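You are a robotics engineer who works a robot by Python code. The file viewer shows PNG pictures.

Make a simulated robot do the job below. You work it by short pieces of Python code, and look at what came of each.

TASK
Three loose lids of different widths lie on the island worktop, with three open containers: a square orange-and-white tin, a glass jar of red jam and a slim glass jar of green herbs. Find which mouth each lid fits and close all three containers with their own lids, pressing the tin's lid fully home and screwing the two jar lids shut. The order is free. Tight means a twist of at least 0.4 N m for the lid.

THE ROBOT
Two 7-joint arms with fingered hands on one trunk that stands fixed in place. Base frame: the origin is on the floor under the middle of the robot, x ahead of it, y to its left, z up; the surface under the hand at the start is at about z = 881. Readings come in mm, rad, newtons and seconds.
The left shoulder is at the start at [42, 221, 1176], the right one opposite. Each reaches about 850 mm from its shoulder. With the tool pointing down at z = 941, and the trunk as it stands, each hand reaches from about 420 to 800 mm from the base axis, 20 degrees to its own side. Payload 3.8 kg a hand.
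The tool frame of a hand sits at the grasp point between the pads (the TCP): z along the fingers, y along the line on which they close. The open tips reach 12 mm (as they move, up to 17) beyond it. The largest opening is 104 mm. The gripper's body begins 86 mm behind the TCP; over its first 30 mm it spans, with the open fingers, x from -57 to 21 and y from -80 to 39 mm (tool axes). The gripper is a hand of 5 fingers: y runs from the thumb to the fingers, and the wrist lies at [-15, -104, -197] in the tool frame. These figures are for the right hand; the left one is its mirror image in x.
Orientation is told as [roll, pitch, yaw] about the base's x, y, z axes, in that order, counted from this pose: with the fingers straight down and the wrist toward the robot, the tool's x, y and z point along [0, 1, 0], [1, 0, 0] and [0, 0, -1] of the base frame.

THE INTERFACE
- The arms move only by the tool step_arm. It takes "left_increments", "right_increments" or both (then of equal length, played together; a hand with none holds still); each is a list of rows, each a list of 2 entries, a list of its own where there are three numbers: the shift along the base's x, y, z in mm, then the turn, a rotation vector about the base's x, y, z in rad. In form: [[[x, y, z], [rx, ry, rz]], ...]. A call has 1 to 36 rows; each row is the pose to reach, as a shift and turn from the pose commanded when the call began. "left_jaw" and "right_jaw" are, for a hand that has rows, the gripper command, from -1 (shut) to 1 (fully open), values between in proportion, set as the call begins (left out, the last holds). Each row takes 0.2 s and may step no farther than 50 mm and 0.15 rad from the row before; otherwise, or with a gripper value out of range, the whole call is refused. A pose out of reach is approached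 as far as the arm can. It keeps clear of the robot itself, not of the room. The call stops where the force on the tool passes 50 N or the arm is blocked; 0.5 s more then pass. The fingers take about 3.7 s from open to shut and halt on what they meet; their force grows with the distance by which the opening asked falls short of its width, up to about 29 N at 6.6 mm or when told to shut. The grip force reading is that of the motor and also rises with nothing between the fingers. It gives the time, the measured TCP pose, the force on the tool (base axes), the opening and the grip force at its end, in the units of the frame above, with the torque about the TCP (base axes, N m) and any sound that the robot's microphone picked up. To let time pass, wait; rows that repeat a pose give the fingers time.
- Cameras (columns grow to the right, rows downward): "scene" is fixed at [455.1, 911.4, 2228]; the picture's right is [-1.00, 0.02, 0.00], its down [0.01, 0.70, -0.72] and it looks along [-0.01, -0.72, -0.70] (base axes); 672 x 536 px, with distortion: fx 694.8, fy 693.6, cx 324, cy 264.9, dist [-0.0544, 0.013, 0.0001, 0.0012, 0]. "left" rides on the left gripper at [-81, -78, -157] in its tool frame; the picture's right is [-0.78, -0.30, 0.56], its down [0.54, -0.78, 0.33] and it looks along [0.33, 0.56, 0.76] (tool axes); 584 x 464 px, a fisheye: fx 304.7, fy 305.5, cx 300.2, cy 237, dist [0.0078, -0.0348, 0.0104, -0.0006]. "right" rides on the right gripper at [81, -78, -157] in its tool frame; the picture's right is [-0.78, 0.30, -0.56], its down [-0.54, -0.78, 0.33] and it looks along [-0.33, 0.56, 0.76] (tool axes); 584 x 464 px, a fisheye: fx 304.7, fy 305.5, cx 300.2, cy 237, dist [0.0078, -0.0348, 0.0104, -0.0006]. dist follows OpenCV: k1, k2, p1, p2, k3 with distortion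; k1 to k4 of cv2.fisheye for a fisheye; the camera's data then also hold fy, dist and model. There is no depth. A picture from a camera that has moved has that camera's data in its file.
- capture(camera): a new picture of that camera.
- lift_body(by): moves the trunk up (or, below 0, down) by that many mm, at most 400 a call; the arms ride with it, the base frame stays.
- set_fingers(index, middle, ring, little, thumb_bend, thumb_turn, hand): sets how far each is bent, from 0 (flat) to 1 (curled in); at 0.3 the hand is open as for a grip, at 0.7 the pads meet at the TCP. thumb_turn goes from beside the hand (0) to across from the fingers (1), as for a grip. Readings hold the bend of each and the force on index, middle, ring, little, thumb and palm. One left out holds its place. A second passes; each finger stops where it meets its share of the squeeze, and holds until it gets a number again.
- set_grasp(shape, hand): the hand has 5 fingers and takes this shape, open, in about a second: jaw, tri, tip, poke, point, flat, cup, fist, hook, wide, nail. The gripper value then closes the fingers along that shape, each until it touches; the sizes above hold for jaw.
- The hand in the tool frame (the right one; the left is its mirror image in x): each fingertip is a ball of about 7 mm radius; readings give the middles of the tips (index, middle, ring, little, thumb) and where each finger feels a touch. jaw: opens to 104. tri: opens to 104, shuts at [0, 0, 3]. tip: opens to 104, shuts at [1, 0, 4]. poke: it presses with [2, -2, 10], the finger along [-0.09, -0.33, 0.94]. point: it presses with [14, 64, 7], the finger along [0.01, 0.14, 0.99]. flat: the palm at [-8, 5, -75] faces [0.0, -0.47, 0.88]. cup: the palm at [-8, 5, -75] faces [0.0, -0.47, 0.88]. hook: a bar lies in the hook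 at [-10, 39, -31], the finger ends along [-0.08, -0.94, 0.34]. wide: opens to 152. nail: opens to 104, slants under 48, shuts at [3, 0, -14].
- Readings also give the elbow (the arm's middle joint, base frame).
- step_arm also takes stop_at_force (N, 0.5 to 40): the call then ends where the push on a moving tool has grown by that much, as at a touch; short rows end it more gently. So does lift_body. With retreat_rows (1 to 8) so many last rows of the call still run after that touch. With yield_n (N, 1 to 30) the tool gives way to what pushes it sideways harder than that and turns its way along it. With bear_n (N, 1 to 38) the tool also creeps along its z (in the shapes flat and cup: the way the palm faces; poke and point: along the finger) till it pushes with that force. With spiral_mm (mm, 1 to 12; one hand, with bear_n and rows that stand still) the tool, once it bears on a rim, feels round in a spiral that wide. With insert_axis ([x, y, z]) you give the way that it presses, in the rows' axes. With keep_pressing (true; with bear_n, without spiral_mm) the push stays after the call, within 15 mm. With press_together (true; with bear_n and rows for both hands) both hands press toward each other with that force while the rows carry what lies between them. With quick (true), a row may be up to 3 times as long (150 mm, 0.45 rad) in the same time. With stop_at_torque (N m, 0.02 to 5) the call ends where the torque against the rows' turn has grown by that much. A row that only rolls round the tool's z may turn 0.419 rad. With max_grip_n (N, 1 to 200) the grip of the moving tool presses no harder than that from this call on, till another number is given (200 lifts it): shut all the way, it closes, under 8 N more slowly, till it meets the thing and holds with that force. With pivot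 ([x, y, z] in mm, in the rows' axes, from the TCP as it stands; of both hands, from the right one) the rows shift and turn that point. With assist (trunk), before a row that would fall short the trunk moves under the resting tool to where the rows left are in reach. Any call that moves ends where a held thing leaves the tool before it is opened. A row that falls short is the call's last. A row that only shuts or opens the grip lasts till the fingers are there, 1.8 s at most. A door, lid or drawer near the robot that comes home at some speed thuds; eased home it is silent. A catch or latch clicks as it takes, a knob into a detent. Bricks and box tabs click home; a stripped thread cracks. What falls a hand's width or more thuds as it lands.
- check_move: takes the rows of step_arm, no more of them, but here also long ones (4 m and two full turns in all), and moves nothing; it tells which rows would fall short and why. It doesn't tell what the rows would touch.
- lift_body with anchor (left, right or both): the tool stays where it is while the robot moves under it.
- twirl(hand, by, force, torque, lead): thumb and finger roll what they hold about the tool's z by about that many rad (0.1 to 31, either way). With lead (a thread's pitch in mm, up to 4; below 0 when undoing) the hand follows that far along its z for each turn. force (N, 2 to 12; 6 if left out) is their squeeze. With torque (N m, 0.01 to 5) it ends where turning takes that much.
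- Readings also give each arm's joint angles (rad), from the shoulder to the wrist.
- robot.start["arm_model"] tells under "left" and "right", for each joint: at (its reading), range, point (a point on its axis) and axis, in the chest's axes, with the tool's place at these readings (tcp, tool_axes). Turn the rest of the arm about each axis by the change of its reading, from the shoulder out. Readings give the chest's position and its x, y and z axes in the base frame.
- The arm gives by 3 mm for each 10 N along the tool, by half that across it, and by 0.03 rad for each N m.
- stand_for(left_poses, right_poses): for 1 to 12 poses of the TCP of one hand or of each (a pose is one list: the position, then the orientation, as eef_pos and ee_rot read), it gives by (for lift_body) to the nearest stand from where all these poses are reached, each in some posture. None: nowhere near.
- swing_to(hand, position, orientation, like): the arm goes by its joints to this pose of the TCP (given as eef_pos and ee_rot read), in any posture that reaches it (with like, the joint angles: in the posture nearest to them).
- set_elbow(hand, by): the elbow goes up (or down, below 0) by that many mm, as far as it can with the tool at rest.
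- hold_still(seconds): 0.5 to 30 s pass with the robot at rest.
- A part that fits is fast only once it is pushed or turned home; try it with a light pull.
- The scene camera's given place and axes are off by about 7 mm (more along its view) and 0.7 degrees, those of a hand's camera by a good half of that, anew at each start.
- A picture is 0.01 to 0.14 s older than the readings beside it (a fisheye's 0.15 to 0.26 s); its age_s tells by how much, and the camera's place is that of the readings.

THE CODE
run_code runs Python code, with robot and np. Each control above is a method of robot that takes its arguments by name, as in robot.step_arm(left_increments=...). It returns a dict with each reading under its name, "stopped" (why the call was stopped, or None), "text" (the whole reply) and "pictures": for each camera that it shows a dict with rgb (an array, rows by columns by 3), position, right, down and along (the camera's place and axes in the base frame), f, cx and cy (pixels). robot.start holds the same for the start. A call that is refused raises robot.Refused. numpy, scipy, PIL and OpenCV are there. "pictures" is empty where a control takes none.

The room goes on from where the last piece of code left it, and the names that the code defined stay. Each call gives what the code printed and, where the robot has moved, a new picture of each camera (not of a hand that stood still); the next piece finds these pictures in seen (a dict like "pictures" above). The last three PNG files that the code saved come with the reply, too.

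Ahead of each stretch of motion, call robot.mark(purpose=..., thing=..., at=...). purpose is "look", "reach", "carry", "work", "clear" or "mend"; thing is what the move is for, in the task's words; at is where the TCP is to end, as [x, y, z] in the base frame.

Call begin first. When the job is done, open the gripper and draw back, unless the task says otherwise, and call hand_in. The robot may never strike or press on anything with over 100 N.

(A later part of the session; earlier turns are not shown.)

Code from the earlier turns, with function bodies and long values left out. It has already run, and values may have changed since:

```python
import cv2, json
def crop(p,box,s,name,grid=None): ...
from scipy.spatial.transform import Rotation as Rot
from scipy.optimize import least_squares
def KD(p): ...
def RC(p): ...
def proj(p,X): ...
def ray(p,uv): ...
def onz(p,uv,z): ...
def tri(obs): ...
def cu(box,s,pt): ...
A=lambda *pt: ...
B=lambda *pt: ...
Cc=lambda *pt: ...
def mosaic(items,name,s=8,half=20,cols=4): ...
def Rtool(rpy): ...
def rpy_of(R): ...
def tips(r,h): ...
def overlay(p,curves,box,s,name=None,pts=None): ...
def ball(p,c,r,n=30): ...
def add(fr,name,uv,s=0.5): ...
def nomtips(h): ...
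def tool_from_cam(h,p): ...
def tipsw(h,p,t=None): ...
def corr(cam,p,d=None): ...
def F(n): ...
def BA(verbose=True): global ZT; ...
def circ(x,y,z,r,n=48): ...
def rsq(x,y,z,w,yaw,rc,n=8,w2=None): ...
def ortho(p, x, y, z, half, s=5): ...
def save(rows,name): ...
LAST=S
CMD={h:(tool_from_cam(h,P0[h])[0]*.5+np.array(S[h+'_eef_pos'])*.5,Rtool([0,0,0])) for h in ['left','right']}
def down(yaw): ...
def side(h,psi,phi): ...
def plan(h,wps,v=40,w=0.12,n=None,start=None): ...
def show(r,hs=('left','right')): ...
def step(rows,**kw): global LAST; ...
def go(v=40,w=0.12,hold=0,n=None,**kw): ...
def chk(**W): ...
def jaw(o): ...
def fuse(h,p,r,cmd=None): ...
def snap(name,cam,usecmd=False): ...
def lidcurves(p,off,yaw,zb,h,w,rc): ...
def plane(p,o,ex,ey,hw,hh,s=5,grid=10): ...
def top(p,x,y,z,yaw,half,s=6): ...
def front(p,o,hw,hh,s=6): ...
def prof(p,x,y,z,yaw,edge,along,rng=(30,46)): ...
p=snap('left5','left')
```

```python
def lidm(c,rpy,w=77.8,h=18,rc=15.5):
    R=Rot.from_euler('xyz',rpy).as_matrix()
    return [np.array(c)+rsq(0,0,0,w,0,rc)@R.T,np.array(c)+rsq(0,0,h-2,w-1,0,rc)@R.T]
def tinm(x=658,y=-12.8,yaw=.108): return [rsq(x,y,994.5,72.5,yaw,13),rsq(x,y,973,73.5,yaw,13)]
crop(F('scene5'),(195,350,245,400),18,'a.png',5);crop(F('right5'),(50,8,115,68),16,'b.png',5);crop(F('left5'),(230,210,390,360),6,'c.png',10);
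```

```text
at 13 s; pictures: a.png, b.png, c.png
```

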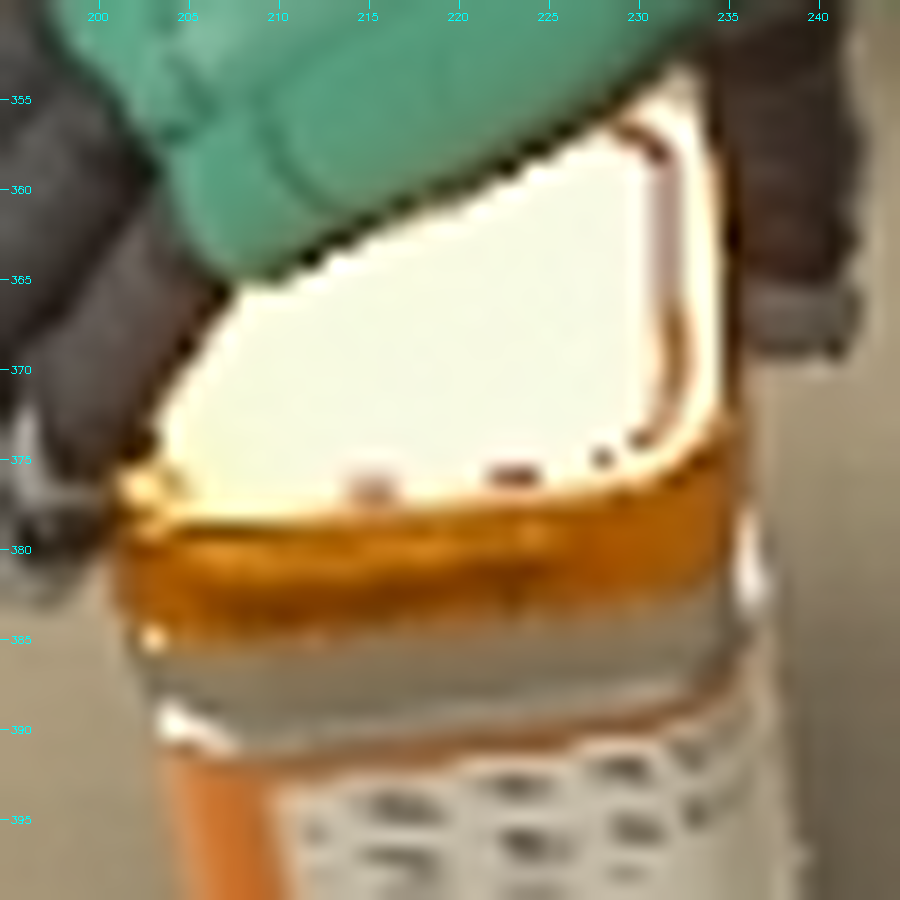

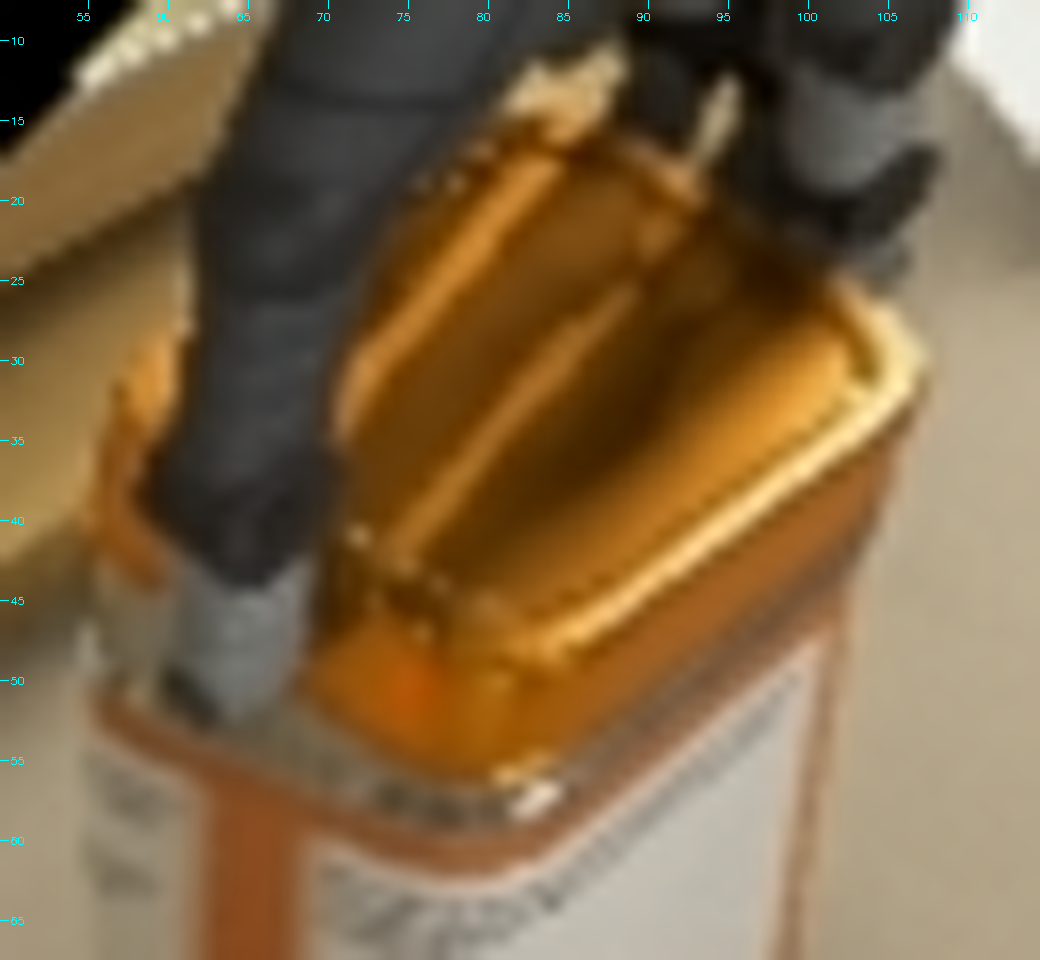

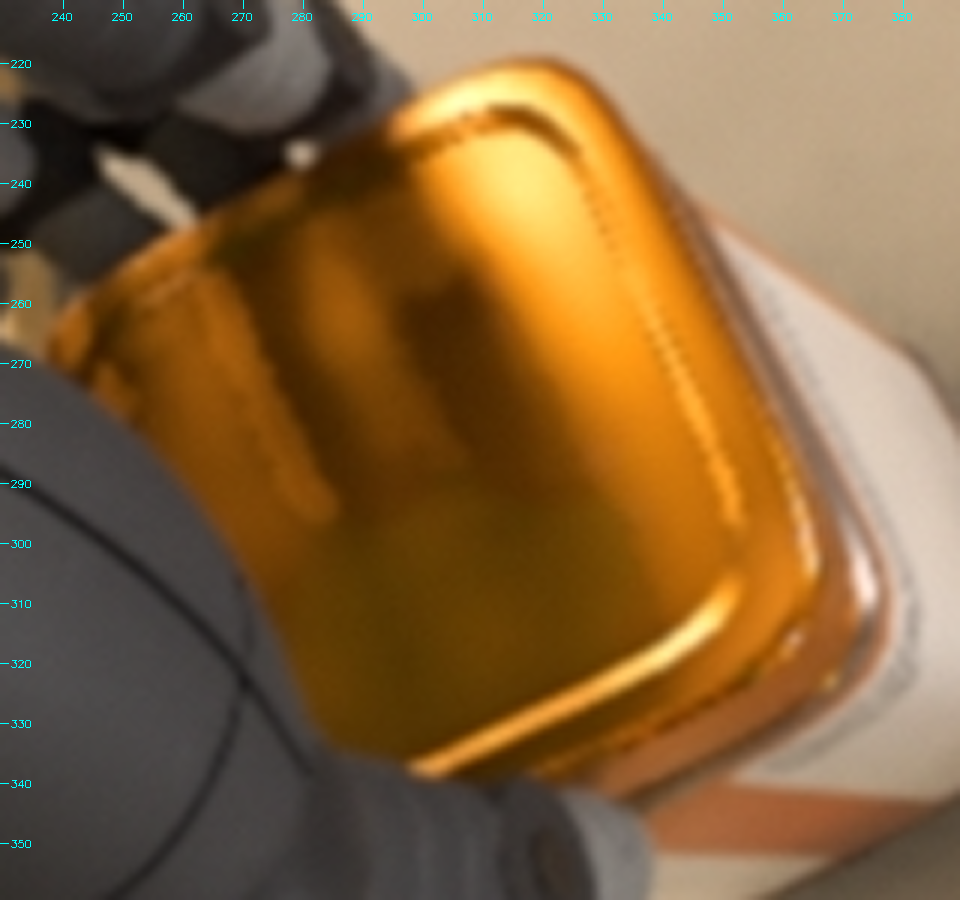

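```python
def cdist(p,X,uv):
    U=proj(p,X); V=np.roll(U,-1,0); out=[]
    for q in uv:
        d=V-U; t=np.clip(((q-U)*d).sum(1)/(d*d).sum(1),0,1); e=q-(U+t[:,None]*d); i=np.argmin((e*e).sum(1))
        out.append(np.sign(d[i,0]*e[i,1]-d[i,1]*e[i,0])*np.linalg.norm(e[i]))
    return np.array(out)
def cus(box,s,pts): return np.array([cu(box,s,q) for q in pts])
E={'scene5':dict(b=cus((195,350),18,[(200,647),(300,640),(400,630),(500,619),(600,609),(680,595),(115,590)]),t=cus((195,350),18,[(110,520),(735,400)]),n=cus((195,350),18,[(300,757),(450,735),(600,712),(160,745),(755,650)])),
'right5':dict(b=cus((50,8),16,[(85,510),(140,575),(320,715),(400,765),(470,785),(600,705),(700,635),(800,560),(860,510)]),t=cus((50,8),16,[(930,355),(880,295),(660,150),(540,120),(420,178),(130,360)]),n=cus((50,8),16,[(130,718),(250,770),(380,820),(600,778),(720,685),(820,605)])),
'left5':dict(b=cus((230,210),6,[(640,795),(720,752),(800,705),(850,650)]),t=cus((230,210),6,[(80,298),(200,220),(320,163),(420,92),(520,57),(600,95),(640,150)]),n=cus((230,210),6,[(700,780),(780,735),(850,680),(885,600),(820,450),(760,320)]))}
def fitlid(E,x0):
    def res(x):
        L=lidm(x[:3],x[3:6],x[6],x[7]); T=tinm()[1]; r=[(x[6]-77.8)/.7,(x[7]-18)/1.]
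        for i,(f,e) in enumerate(E.items()):
            o=x[8+2*i:10+2*i]; p=F(f)
            for k,X in (('b',L[0]),('t',L[1]),('n',T)):
                if k in e: r+=list(cdist(p,X,e[k]+o)/(.8 if 'left' in f else .4))
            r+=list(o/1.5)
        return np.array(r)
    s=least_squares(res,np.r_[x0,77.8,18,np.zeros(2*len(E))],x_scale='jac'); print(s.x[:3],np.degrees(s.x[3:6]),s.x[6:],s.cost); print(s.fun); return s.x
x=fitlid(E,[658,-12,988,.16,0,.108])
L=lidm(x[:3],x[3:6],x[6],x[7])
save([[overlay(F('scene5'),L+tinm(),(195,350,245,400),10),overlay(F('right5'),L+tinm(),(50,8,115,68),8),overlay(F('left5'),L+tinm(),(230,210,390,360),3)]],'a.png')
Rl=Rot.from_euler('xyz',x[3:6]).as_matrix(); Rz=Rot.from_euler('z',.108).as_matrix()
for n,v in dict(far=(1,0),near=(-1,0),left=(0,1),right=(0,-1)).items(): print(n,Rz.T@(x[:3]+Rl@np.r_[np.array(v)*x[6]/2,0]-[658,-12.8,0]))
```

```text
[657.54 -13.2  990.67] [ 8.79 -1.58  5.48] [77.12 16.63  0.4  -0.43  0.46 -1.08 -1.05 -1.4 ] 29.43618723052499
[-0.97 -1.37  0.64  0.15 -0.22 -0.72 -1.08 -0.51 -0.23  1.22  0.13  0.72 -0.23 -1.31  1.93  2.2   0.27 -0.29 -0.06 -1.35  0.98  0.9   1.81 -1.85 -0.82 -0.69
 -1.15  1.28  0.47  0.92 -0.78 -2.65  0.05  1.17  0.46 -1.32 -0.27 -0.09 -0.56  0.31 -0.72  0.42 -0.64 -0.82  1.5   0.79  0.46 -1.92  0.36  0.03 -1.41 -0.06
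  0.25 -0.18 -0.74  1.14 -0.17  0.44 -0.7  -0.93]
far [ 38.04  -0.82 991.74]
near [-39.04   0.13 989.61]
left [ -0.19  37.76 996.56]
right [ -0.81 -38.45 984.78]
at 13 s; pictures: a.png
```

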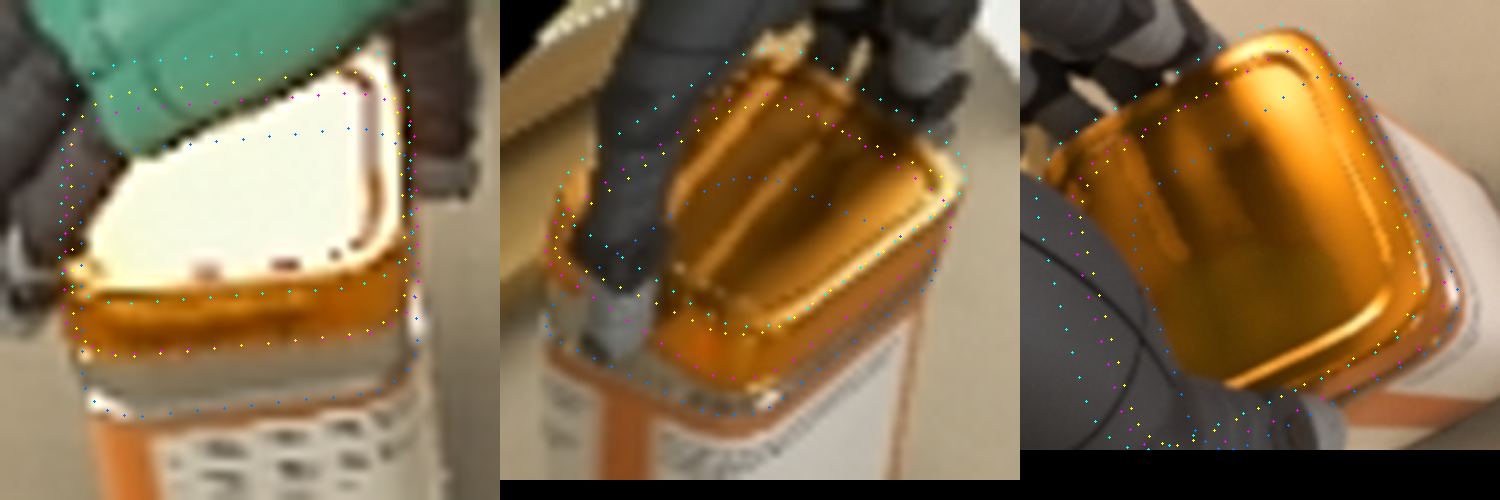

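```python
robot.mark(purpose='mend',thing="the tin's orange lid",at=[656,-16,1004])
tcp=F('left5')['tool'][0]
piv=np.array([658,-12.8,995])+Rz@[15,35,0]-tcp
rv=Rz@np.radians([-7.0,1.3,0.6]); sh=Rz@[0.4,0.8,0]
rows=[[(sh*t).tolist(),(rv*t).tolist()] for t in [.12,.3,.5,.7,.88,1]]
r=step({'left':rows},pivot=piv.tolist())
def sync(h): CMD[h]=(np.array(LAST[h+'_eef_pos'],float),Rtool(LAST[h+'_ee_rot']))
sync('left')
def look_tin(n):
    p=snap('left%d'%n,'left'); snap('scene%d'%n,'scene'); snap('right%d'%n,'right')
    save([[crop(F('scene%d'%n),(195,350,245,400),10,None),crop(F('right%d'%n),(50,8,115,68),8,None),crop(p,(230,210,400,370),3,None)]],'b.png')
look_tin(6)
```

```text
t 14.0 stopped: None
left pos [656.8, -15.2, 1004.8] rot [-0.117, 0.015, 0.103] F [1.0, 0.0, 4.5] M [0.21, -0.15, -0.08] open 80.6 grip 28.7
   ff [9.1, 10.3, 5.0, 0.1, 24.2, 0.0] tips [[-4.7, 49.1, 5.4], [11.3, 47.1, 3.0], [27.2, 45.6, 0.8], [42.8, 46.0, -14.2], [-0.9, -43.7, 3.6]] q [1.7, 0.225, -1.524, 1.155, -2.084, 1.227, -1.988] elbow [331.5, 257.4, 1181.5]
  | left_touch: [[-6.3, 43.3, 0.6], [11.1, 42.8, 5.0], [26.1, 40.3, 0.9], -, [-1.4, -38.0, 3.9]]
  | left joints allow a turn about the tool's z of: [0.698, -0.873]
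   cmd left [656.31 -16.96 999.9 ] [-0.121, 0.016, 0.106]
left6 tool [ 656.54  -14.86 1005.22] [-0.1171, 0.0164, 0.1044]
right6 tool [ 404.72 -437.39 1169.51] [-0.0018, 0.0002, 0.0005]
at 14 s; pictures: scene, left, b.png
```

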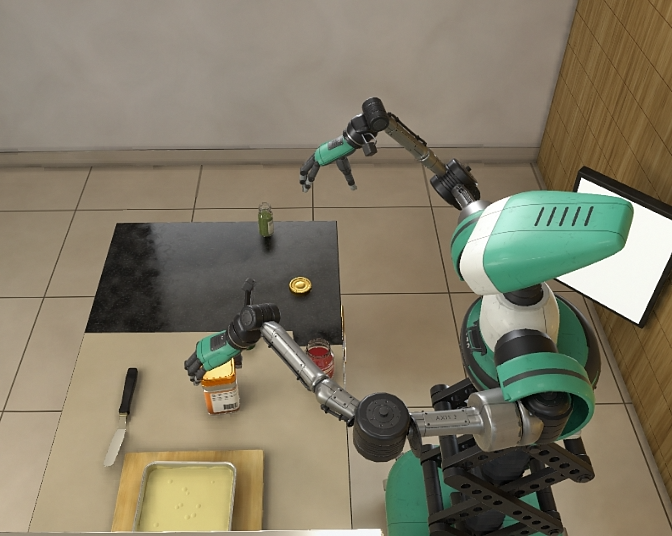

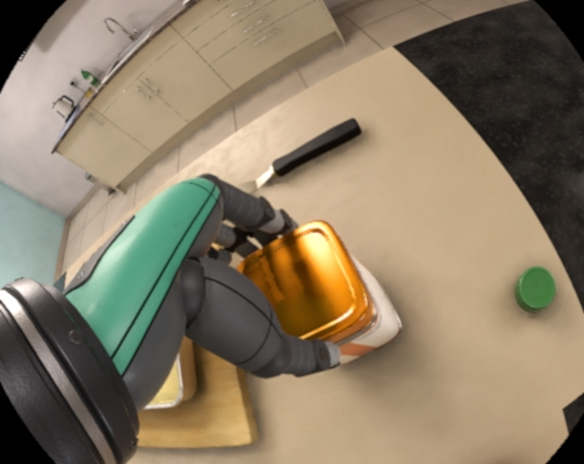

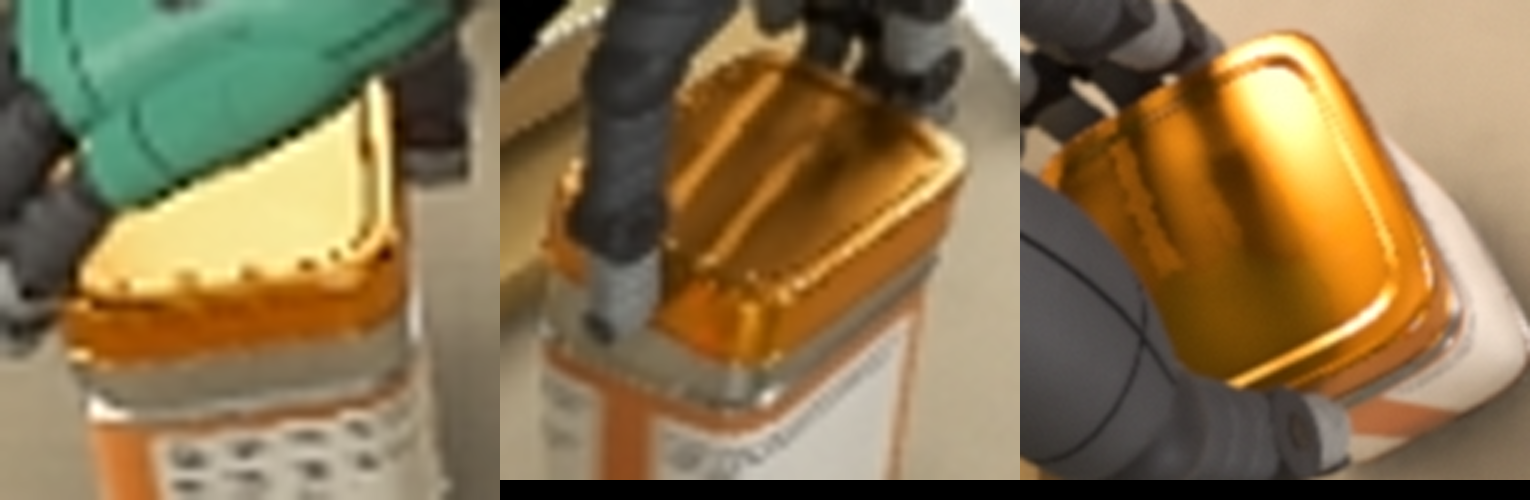

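```python
crop(F('scene6'),(195,350,245,400),18,'a.png',5);crop(F('right6'),(50,8,115,68),16,'b.png',5)
p=F('left6')
save([[top(p,658,-12.8,994,.108,50,7),top(p,658,-12.8,1010,.108,50,7)],[top(p,658,-12.8,975,.108,50,7),top(p,658,-12.8,881,.108,50,7)]],'c.png')
print(LAST['text'])
```

```text
time_s: 14.0
left_eef_pos: [656.8, -15.2, 1004.8]
left_ee_rot: [-0.117, 0.015, 0.103]
left_force: [1.0, 0.0, 4.5]
left_moment: [0.21, -0.15, -0.08]
left_opening: 80.6
left_finger_force: 28.7
left_shape: jaw
left_bend: [0.36, 0.39, 0.41, 0.43, 0.45, 0.99]
left_finger forces: [9.1, 10.3, 5.0, 0.1, 24.2, 0.0]
left_fingertips: [[-4.7, 49.1, 5.4], [11.3, 47.1, 3.0], [27.2, 45.6, 0.8], [42.8, 46.0, -14.2], [-0.9, -43.7, 3.6]]
left_touch: [[-6.3, 43.3, 0.6], [11.1, 42.8, 5.0], [26.1, 40.3, 0.9], -, [-1.4, -38.0, 3.9]]
left_joint angles: [1.7, 0.225, -1.524, 1.155, -2.084, 1.227, -1.988]
left_elbow: [331.5, 257.4, 1181.5]
right_eef_pos: [405.1, -437.2, 1170.1]
right_ee_rot: [-0.002, 0.0, 0.0]
right_force: [-0.4, -0.8, -0.5]
right_moment: [-0.01, -0.01, 0.02]
right_opening: 103.5
right_finger_force: 0.1
right_shape: jaw
right_bend: [0.3, 0.3, 0.3, 0.3, 0.3, 0.97]
right_finger forces: [0.0, 0.0, 0.0, 0.0, 0.0, 0.0]
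right_fingertips: [[6.4, 58.1, 2.5], [-11.1, 59.0, 4.0], [-27.5, 58.8, 0.4], [-42.7, 57.2, -18.7], [0.0, -59.7, 1.3]]
right_joint angles: [0.365, 1.328, 0.522, 1.958, 1.407, -1.765, 0.262]
right_elbow: [81.6, -506.1, 1128.8]
left joints allow a turn about the tool's z of: [0.698, -0.873]
trunk travel left (down, up): [-253.0, 204.0]
chest position: [1.0, -0.2, 1180.5]
chest axes: [[0.994, 0.0, -0.1098], [0.0, 1.0, 0.0003], [0.1098, -0.0003, 0.994]]
at 14 s; pictures: a.png, b.png, c.png
```

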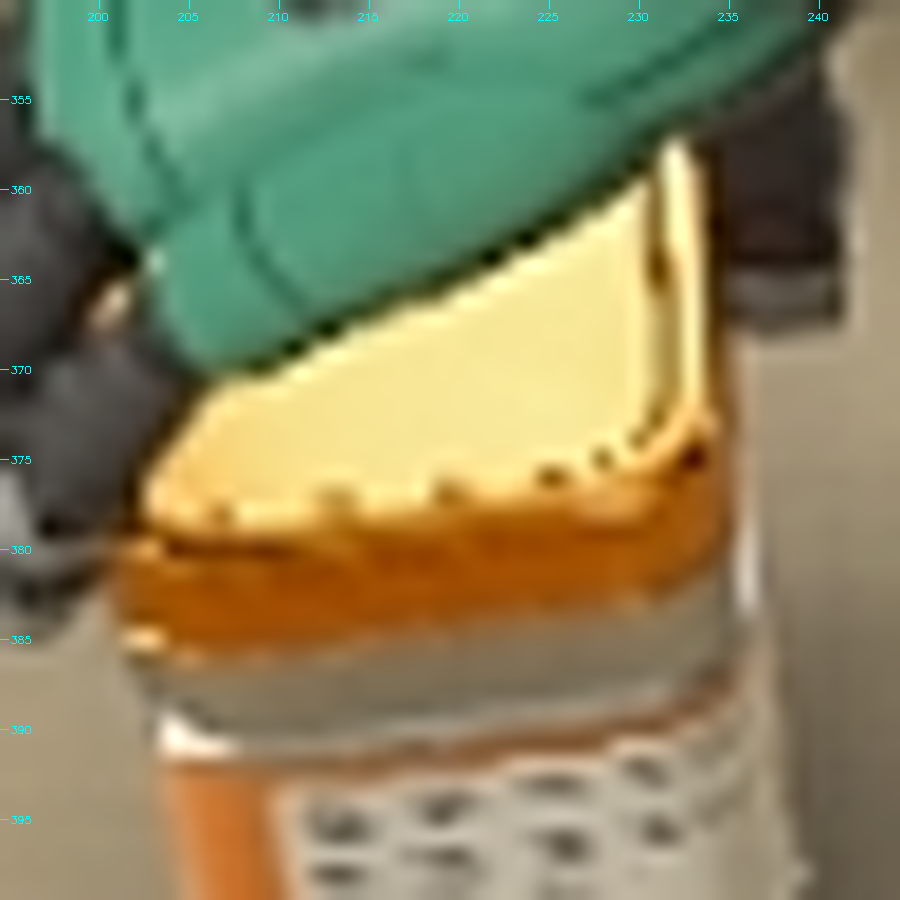

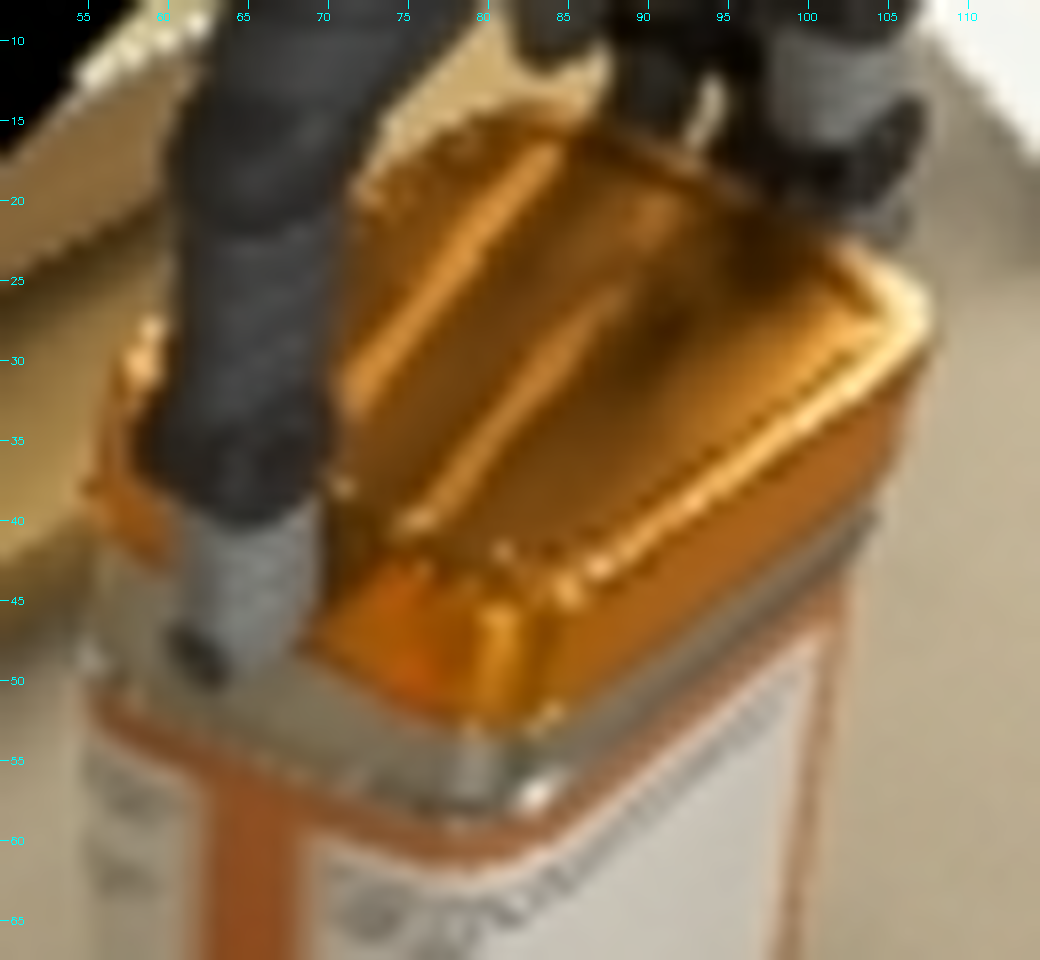

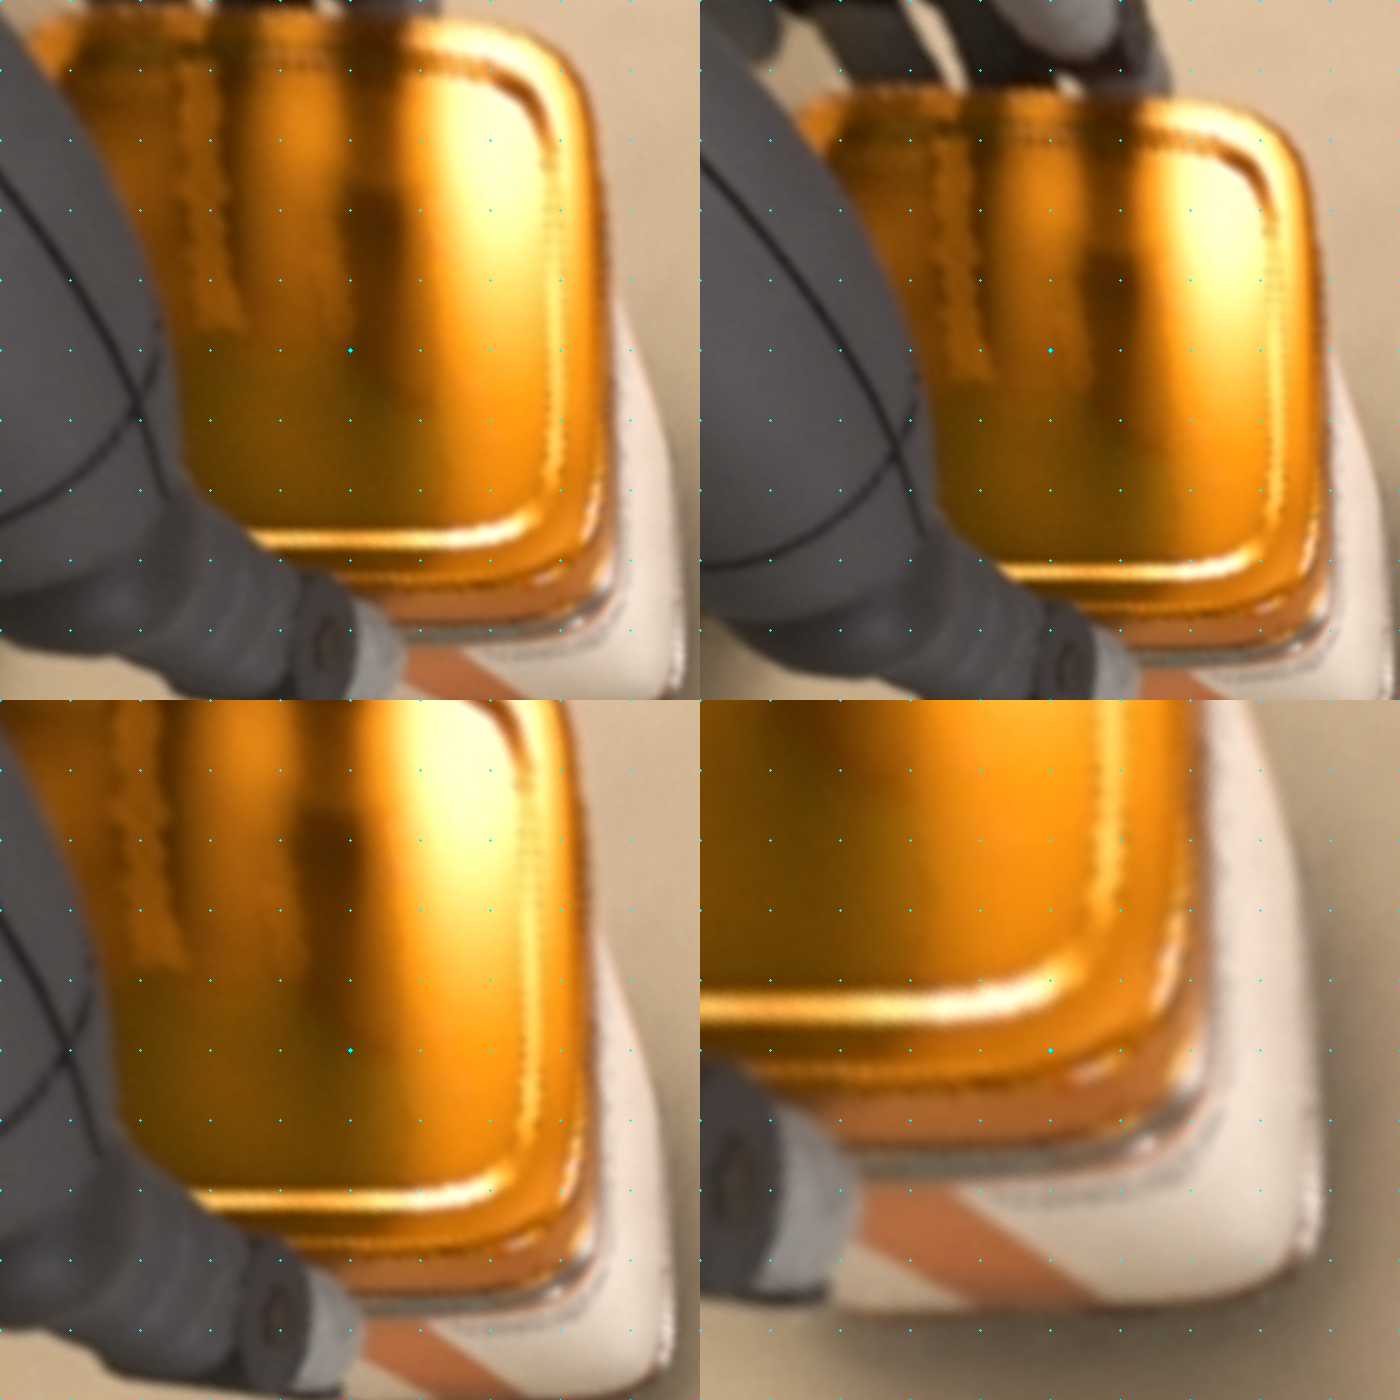

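```python
from scipy.ndimage import map_coordinates, gaussian_filter1d
def sample(p,X):
    uv=proj(p,X.reshape(-1,3)); im=p['rgb'].astype(float)
    return np.stack([map_coordinates(im[...,c],[uv[:,1],uv[:,0]],order=3) for c in range(3)],-1).reshape(X.shape[:-1]+(3,))
def eprof(p,z,edge,a0,a1,rr,c=(658,-12.8),yaw=.108):
    ex=np.array([np.cos(yaw),np.sin(yaw),0]);ey=np.array([-np.sin(yaw),np.cos(yaw),0])
    d,t={'near':(-ex,ey),'right':(-ey,ex),'far':(ex,ey),'left':(ey,ex)}[edge]
    X=np.r_[c,z]+rr[:,None,None]*d+np.linspace(a0,a1,25)[None,:,None]*t
    return sample(p,X).mean(1)
def plot(curves,rr,H=300,W=700,title=''):
    im=np.full((H,W,3),255,np.uint8); cols=[(255,0,0),(0,160,0),(0,0,255),(0,0,0),(255,0,255),(0,180,180)]
    fx=lambda r:(r-rr[0])/(rr[-1]-rr[0])*(W-1)
    for k in range(int(np.ceil(rr[0])),int(rr[-1])+1):
        cv2.line(im,(int(fx(k)),0),(int(fx(k)),H),(225,225,225),1)
        if k%2==0: cv2.putText(im,str(k),(int(fx(k))-8,H-4),0,.35,(0,0,0),1)
    for i,c in enumerate(curves): cv2.polylines(im,[np.c_[fx(rr),H-1-c/255*(H-1)].astype(np.int32)],False,cols[i],1)
    cv2.putText(im,title,(4,14),0,.45,(0,0,0),1); return im
rr=np.arange(24,58,.1)
fsn=['scene1','scene4','scene5','scene6']; frn=['right0','right4','right5','right6']
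rows=[]
for a0,a1 in [(2,22),(-22,-2)]:
    rows.append([plot([eprof(F(f),994.5,'left',a0,a1,rr)[:,2] for f in fsn],rr,title='scene left B %d'%a0),
      plot([eprof(dict(F('right0'),rgb=F(f)['rgb']),994.5,'right',a0,a1,rr+4)[:,2] for f in frn],rr+4,title='right cam right B %d'%a0)])
rows.append([plot([eprof(dict(F('right0'),rgb=F(f)['rgb']),994.5,'near',-32,-18,rr+4)[:,2] for f in frn],rr+4,title='right cam near B')])
save(rows,'a.png')
save([[top(F(f),658,-12.8,994.5,.108,58,3) for f in fsn],[top(dict(F('right0'),rgb=F(f)['rgb']),654,-16.8,994.5,.108,58,3) for f in frn]],'b.png')
```

```text
at 14 s; pictures: a.png, b.png
```

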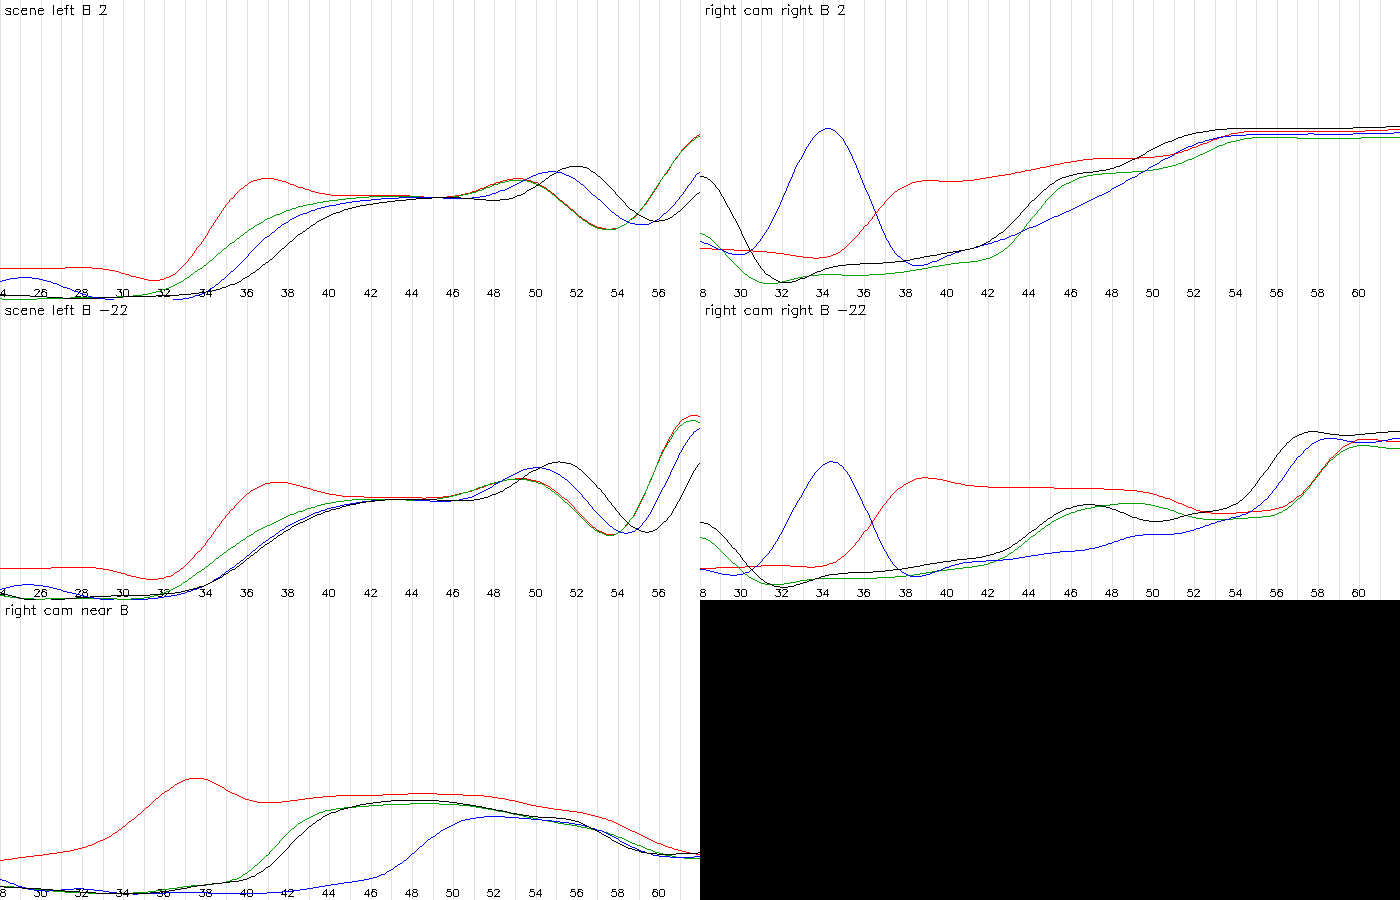

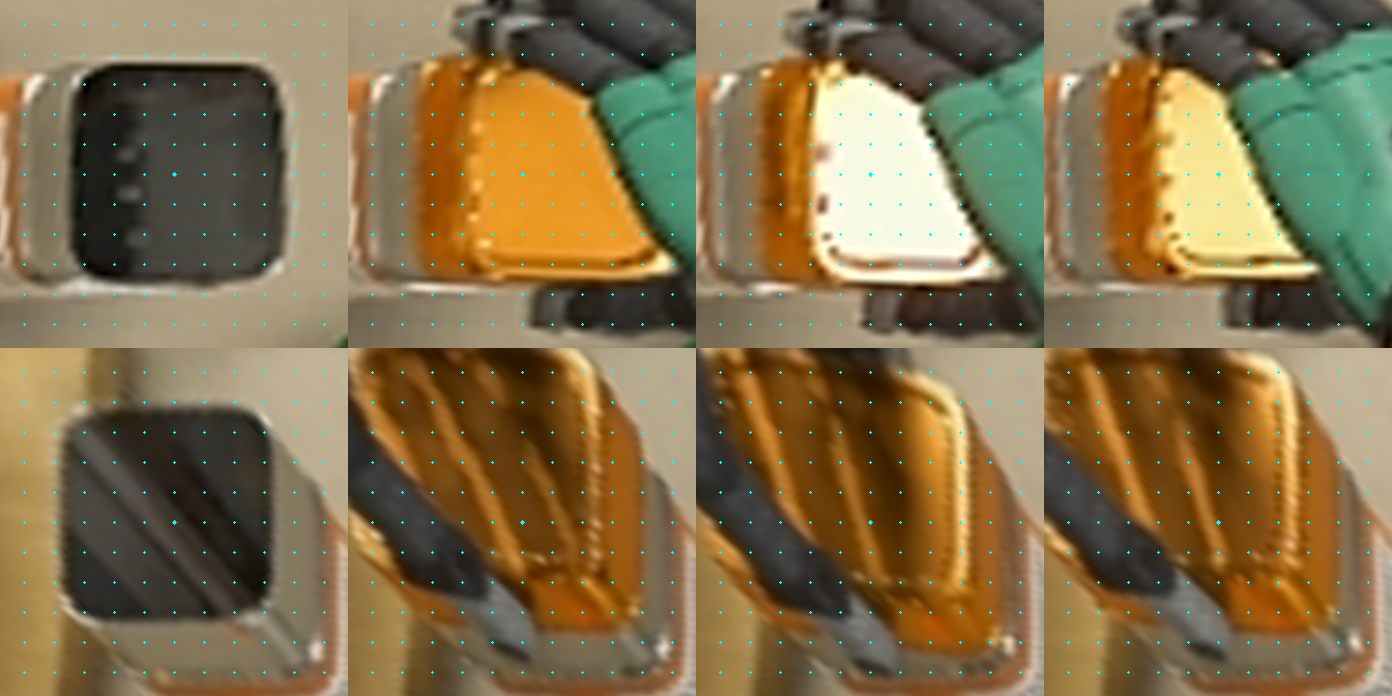

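```python
robot.mark(purpose='mend',thing="the tin's orange lid",at=[656.7,-12.7,998])
rv=(Rz@np.radians([-1.3,0,0])); sh=Rz@[0.3,2.4,0]
rows=[[[0,0,2],(rv*.4).tolist()],[[0,0,3.5],rv.tolist()],[(sh*.5+[0,0,3.6]).tolist(),rv.tolist()],[(sh+[0,0,3.6]).tolist(),rv.tolist()]]
r=step({'left':rows}); look_tin(7)
rv=(Rz@np.radians([-2,0,0]))
rows=[[[0,0,-1.3*k],(rv*min(1,k/3)).tolist()] for k in range(1,9)]
r=step({'left':rows},stop_at_force=3); look_tin(8)
def edges(ns):
    fsn=['scene1']+['scene%d'%n for n in ns]; frn=['right0']+['right%d'%n for n in ns]; rows=[]
    for a0,a1 in [(2,22),(-22,-2)]:
        rows.append([plot([eprof(F(f),994.5,'left',a0,a1,rr+4)[:,2] for f in fsn],rr+4,title='scene left B %d'%a0),
          plot([eprof(dict(F('right0'),rgb=F(f)['rgb']),994.5,'right',a0,a1,rr+4)[:,2] for f in frn],rr+4,title='right cam right B %d'%a0)])
    save(rows,'a.png')
edges([6,7,8])
```

```text
t 15.1 stopped: None
left pos [656.1, -12.9, 1007.0] rot [-0.142, 0.02, 0.101] F [0.6, -0.7, 3.0] M [0.11, -0.09, -0.04] open 81.7 grip 28.5
   ff [9.1, 10.7, 5.2, 0.1, 25.0, 0.0] tips [[-6.1, 48.8, 6.5], [11.4, 46.9, 4.3], [27.2, 45.6, 0.8], [42.8, 46.0, -14.2], [0.8, -43.5, 3.9]] q [1.696, 0.25, -1.513, 1.18, -2.077, 1.215, -1.984] elbow [332.6, 262.3, 1180.4]
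  | left_touch: [[-6.6, 42.5, 1.0], [11.2, 43.0, 4.0], [25.6, 41.4, -0.3], -, [0.3, -39.0, 3.7]]
  | left joints allow a turn about the tool's z of: [0.698, -0.873]
   cmd left [ 656.84  -12.78 1008.4 ] [-0.14, 0.015, 0.103]
left7 tool [ 656.79  -12.88 1007.2 ] [-0.141, 0.0194, 0.101]
right7 tool [ 405.   -437.39 1169.45] [-0.0018, 0.0003, 0.0005]
t 16.4 stopped: stopped in row 4 (left hand): the force on the tool changed by as much as was asked; the commanded pose now lies on the row's line, as far along as the tool got
left pos [657.0, -11.8, 1003.8] rot [-0.169, 0.017, 0.1] F [0.9, -0.5, -0.1] M [0.0, -0.04, 0.01] open 81.8 grip 29.1
   ff [9.1, 11.0, 4.8, 0.0, 24.9, 0.1] tips [[-6.1, 48.8, 6.5], [11.4, 46.9, 4.3], [27.2, 45.6, 0.8], [42.8, 46.0, -14.2], [0.8, -43.5, 3.9]] q [1.686, 0.269, -1.508, 1.201, -2.079, 1.192, -1.972] elbow [332.1, 271.2, 1181.6]
  | left_touch: [[-5.8, 43.0, 0.8], [10.7, 42.5, 3.2], [26.4, 40.9, 0.1], -, [-0.3, -39.0, 4.4]]
  | left joints allow a turn about the tool's z of: [0.698, -0.873]
  | stopped in row 4 (left hand): the force on the tool changed by as much as was asked; the commanded pose now lies on the row's line, as far along as the tool got
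   cmd left [ 657.   -11.8 1003.8] [-0.169, 0.017, 0.1]
left8 tool [ 656.97  -12.15 1004.5 ] [-0.1682, 0.017, 0.0988]
right8 tool [ 405.24 -437.48 1169.96] [-0.0008, 0.0019, 0.0004]
at 16 s; pictures: scene, left, b.png, a.png
```

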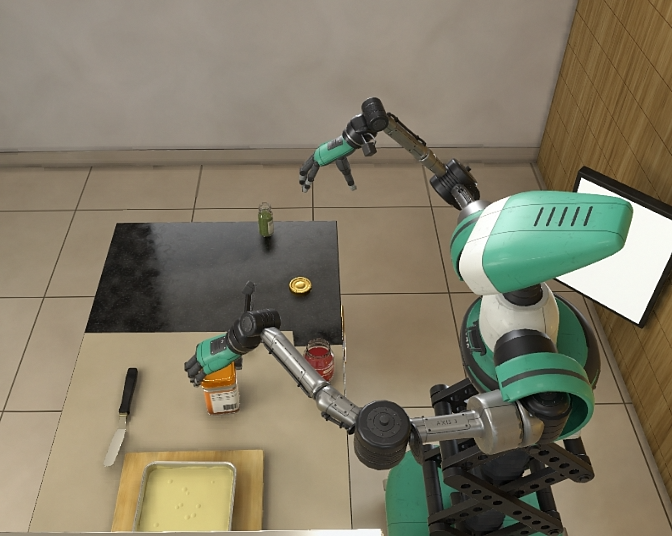

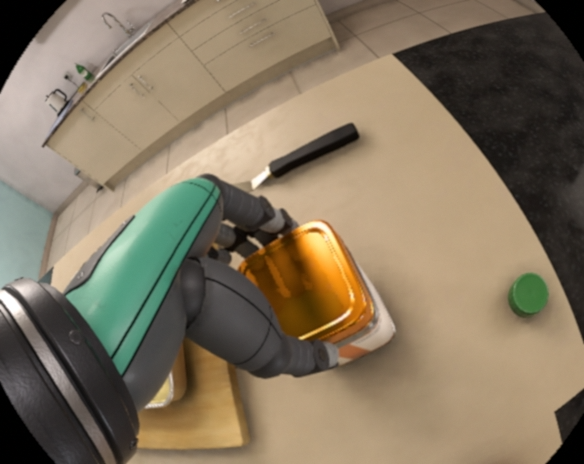

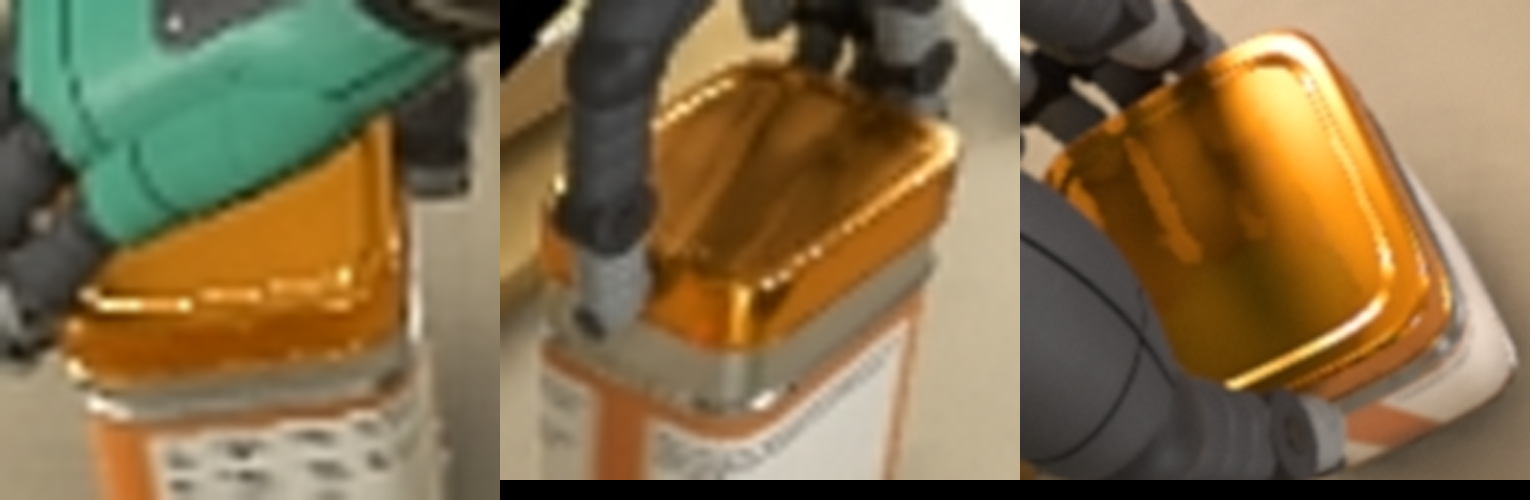

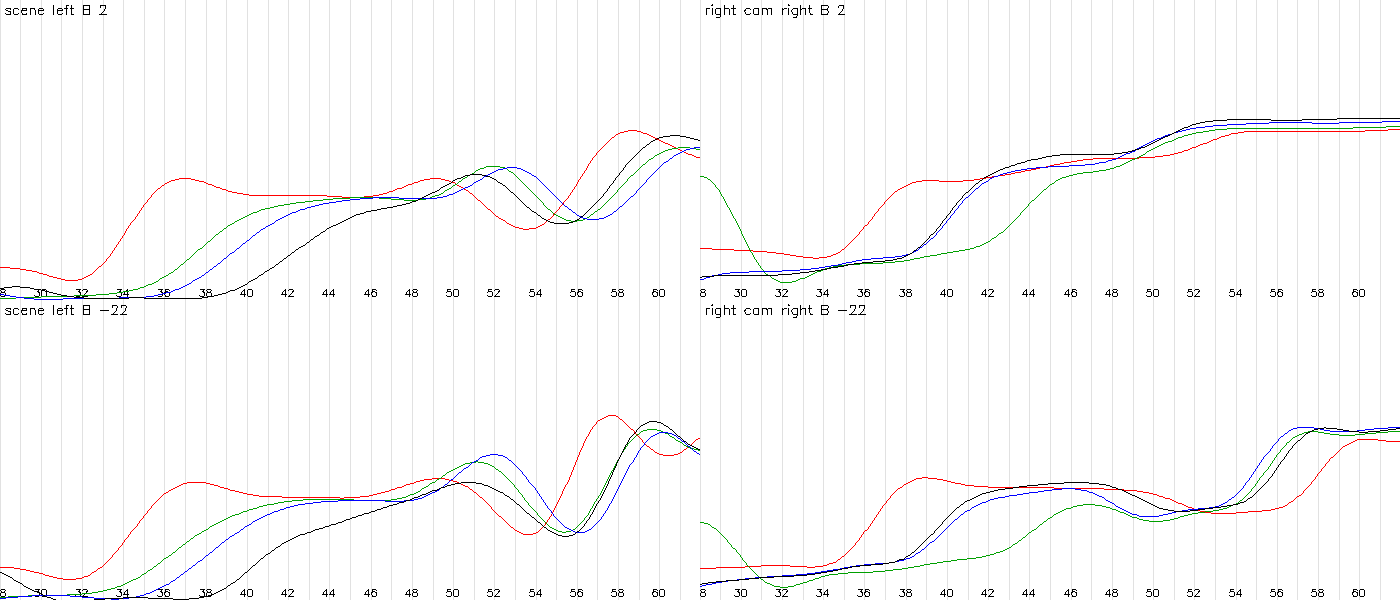

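```python
robot.mark(purpose='work',thing="the tin's orange lid",at=[657,-12,992])
rows=[[[0.3*min(1,k/3),-0.3*min(1,k/3),-2.0*k],[0.008*min(1,k/3),0,0]] for k in range(1,14)]
r=step({'left':rows},stop_at_force=30); look_tin(9)
edges([8,9])
```

```text
t 19.4 stopped: None
left pos [656.4, -13.5, 991.4] rot [-0.176, 0.001, 0.1] F [-0.8, 0.4, 17.3] M [0.18, -0.2, 0.01] open 76.5 grip 29.5
   ff [8.2, 11.9, 5.0, 0.0, 25.6, 0.0] tips [[-6.2, 47.9, 4.8], [11.4, 46.9, 4.3], [27.2, 45.6, 0.8], [42.8, 46.0, -14.2], [-0.5, -42.9, 2.9]] q [1.662, 0.272, -1.524, 1.206, -2.108, 1.161, -1.951] elbow [331.3, 272.6, 1174.2]
  | left_touch: [[-5.8, 42.5, -0.4], [10.9, 43.0, 4.2], [25.8, 40.7, -0.8], -, [0.3, -37.5, 2.5]]
  | left joints allow a turn about the tool's z of: [0.698, -0.873]
  | heard: snap
   cmd left [657.3 -12.1 977.8] [-0.161, 0.016, 0.1]
left9 tool [656.23 -13.37 991.5 ] [-0.1751, 0.0014, 0.1001]
right9 tool [ 402.24 -437.38 1170.31] [-0.001, -0.0, -0.0004]
at 19 s; pictures: scene, left, b.png, a.png
```

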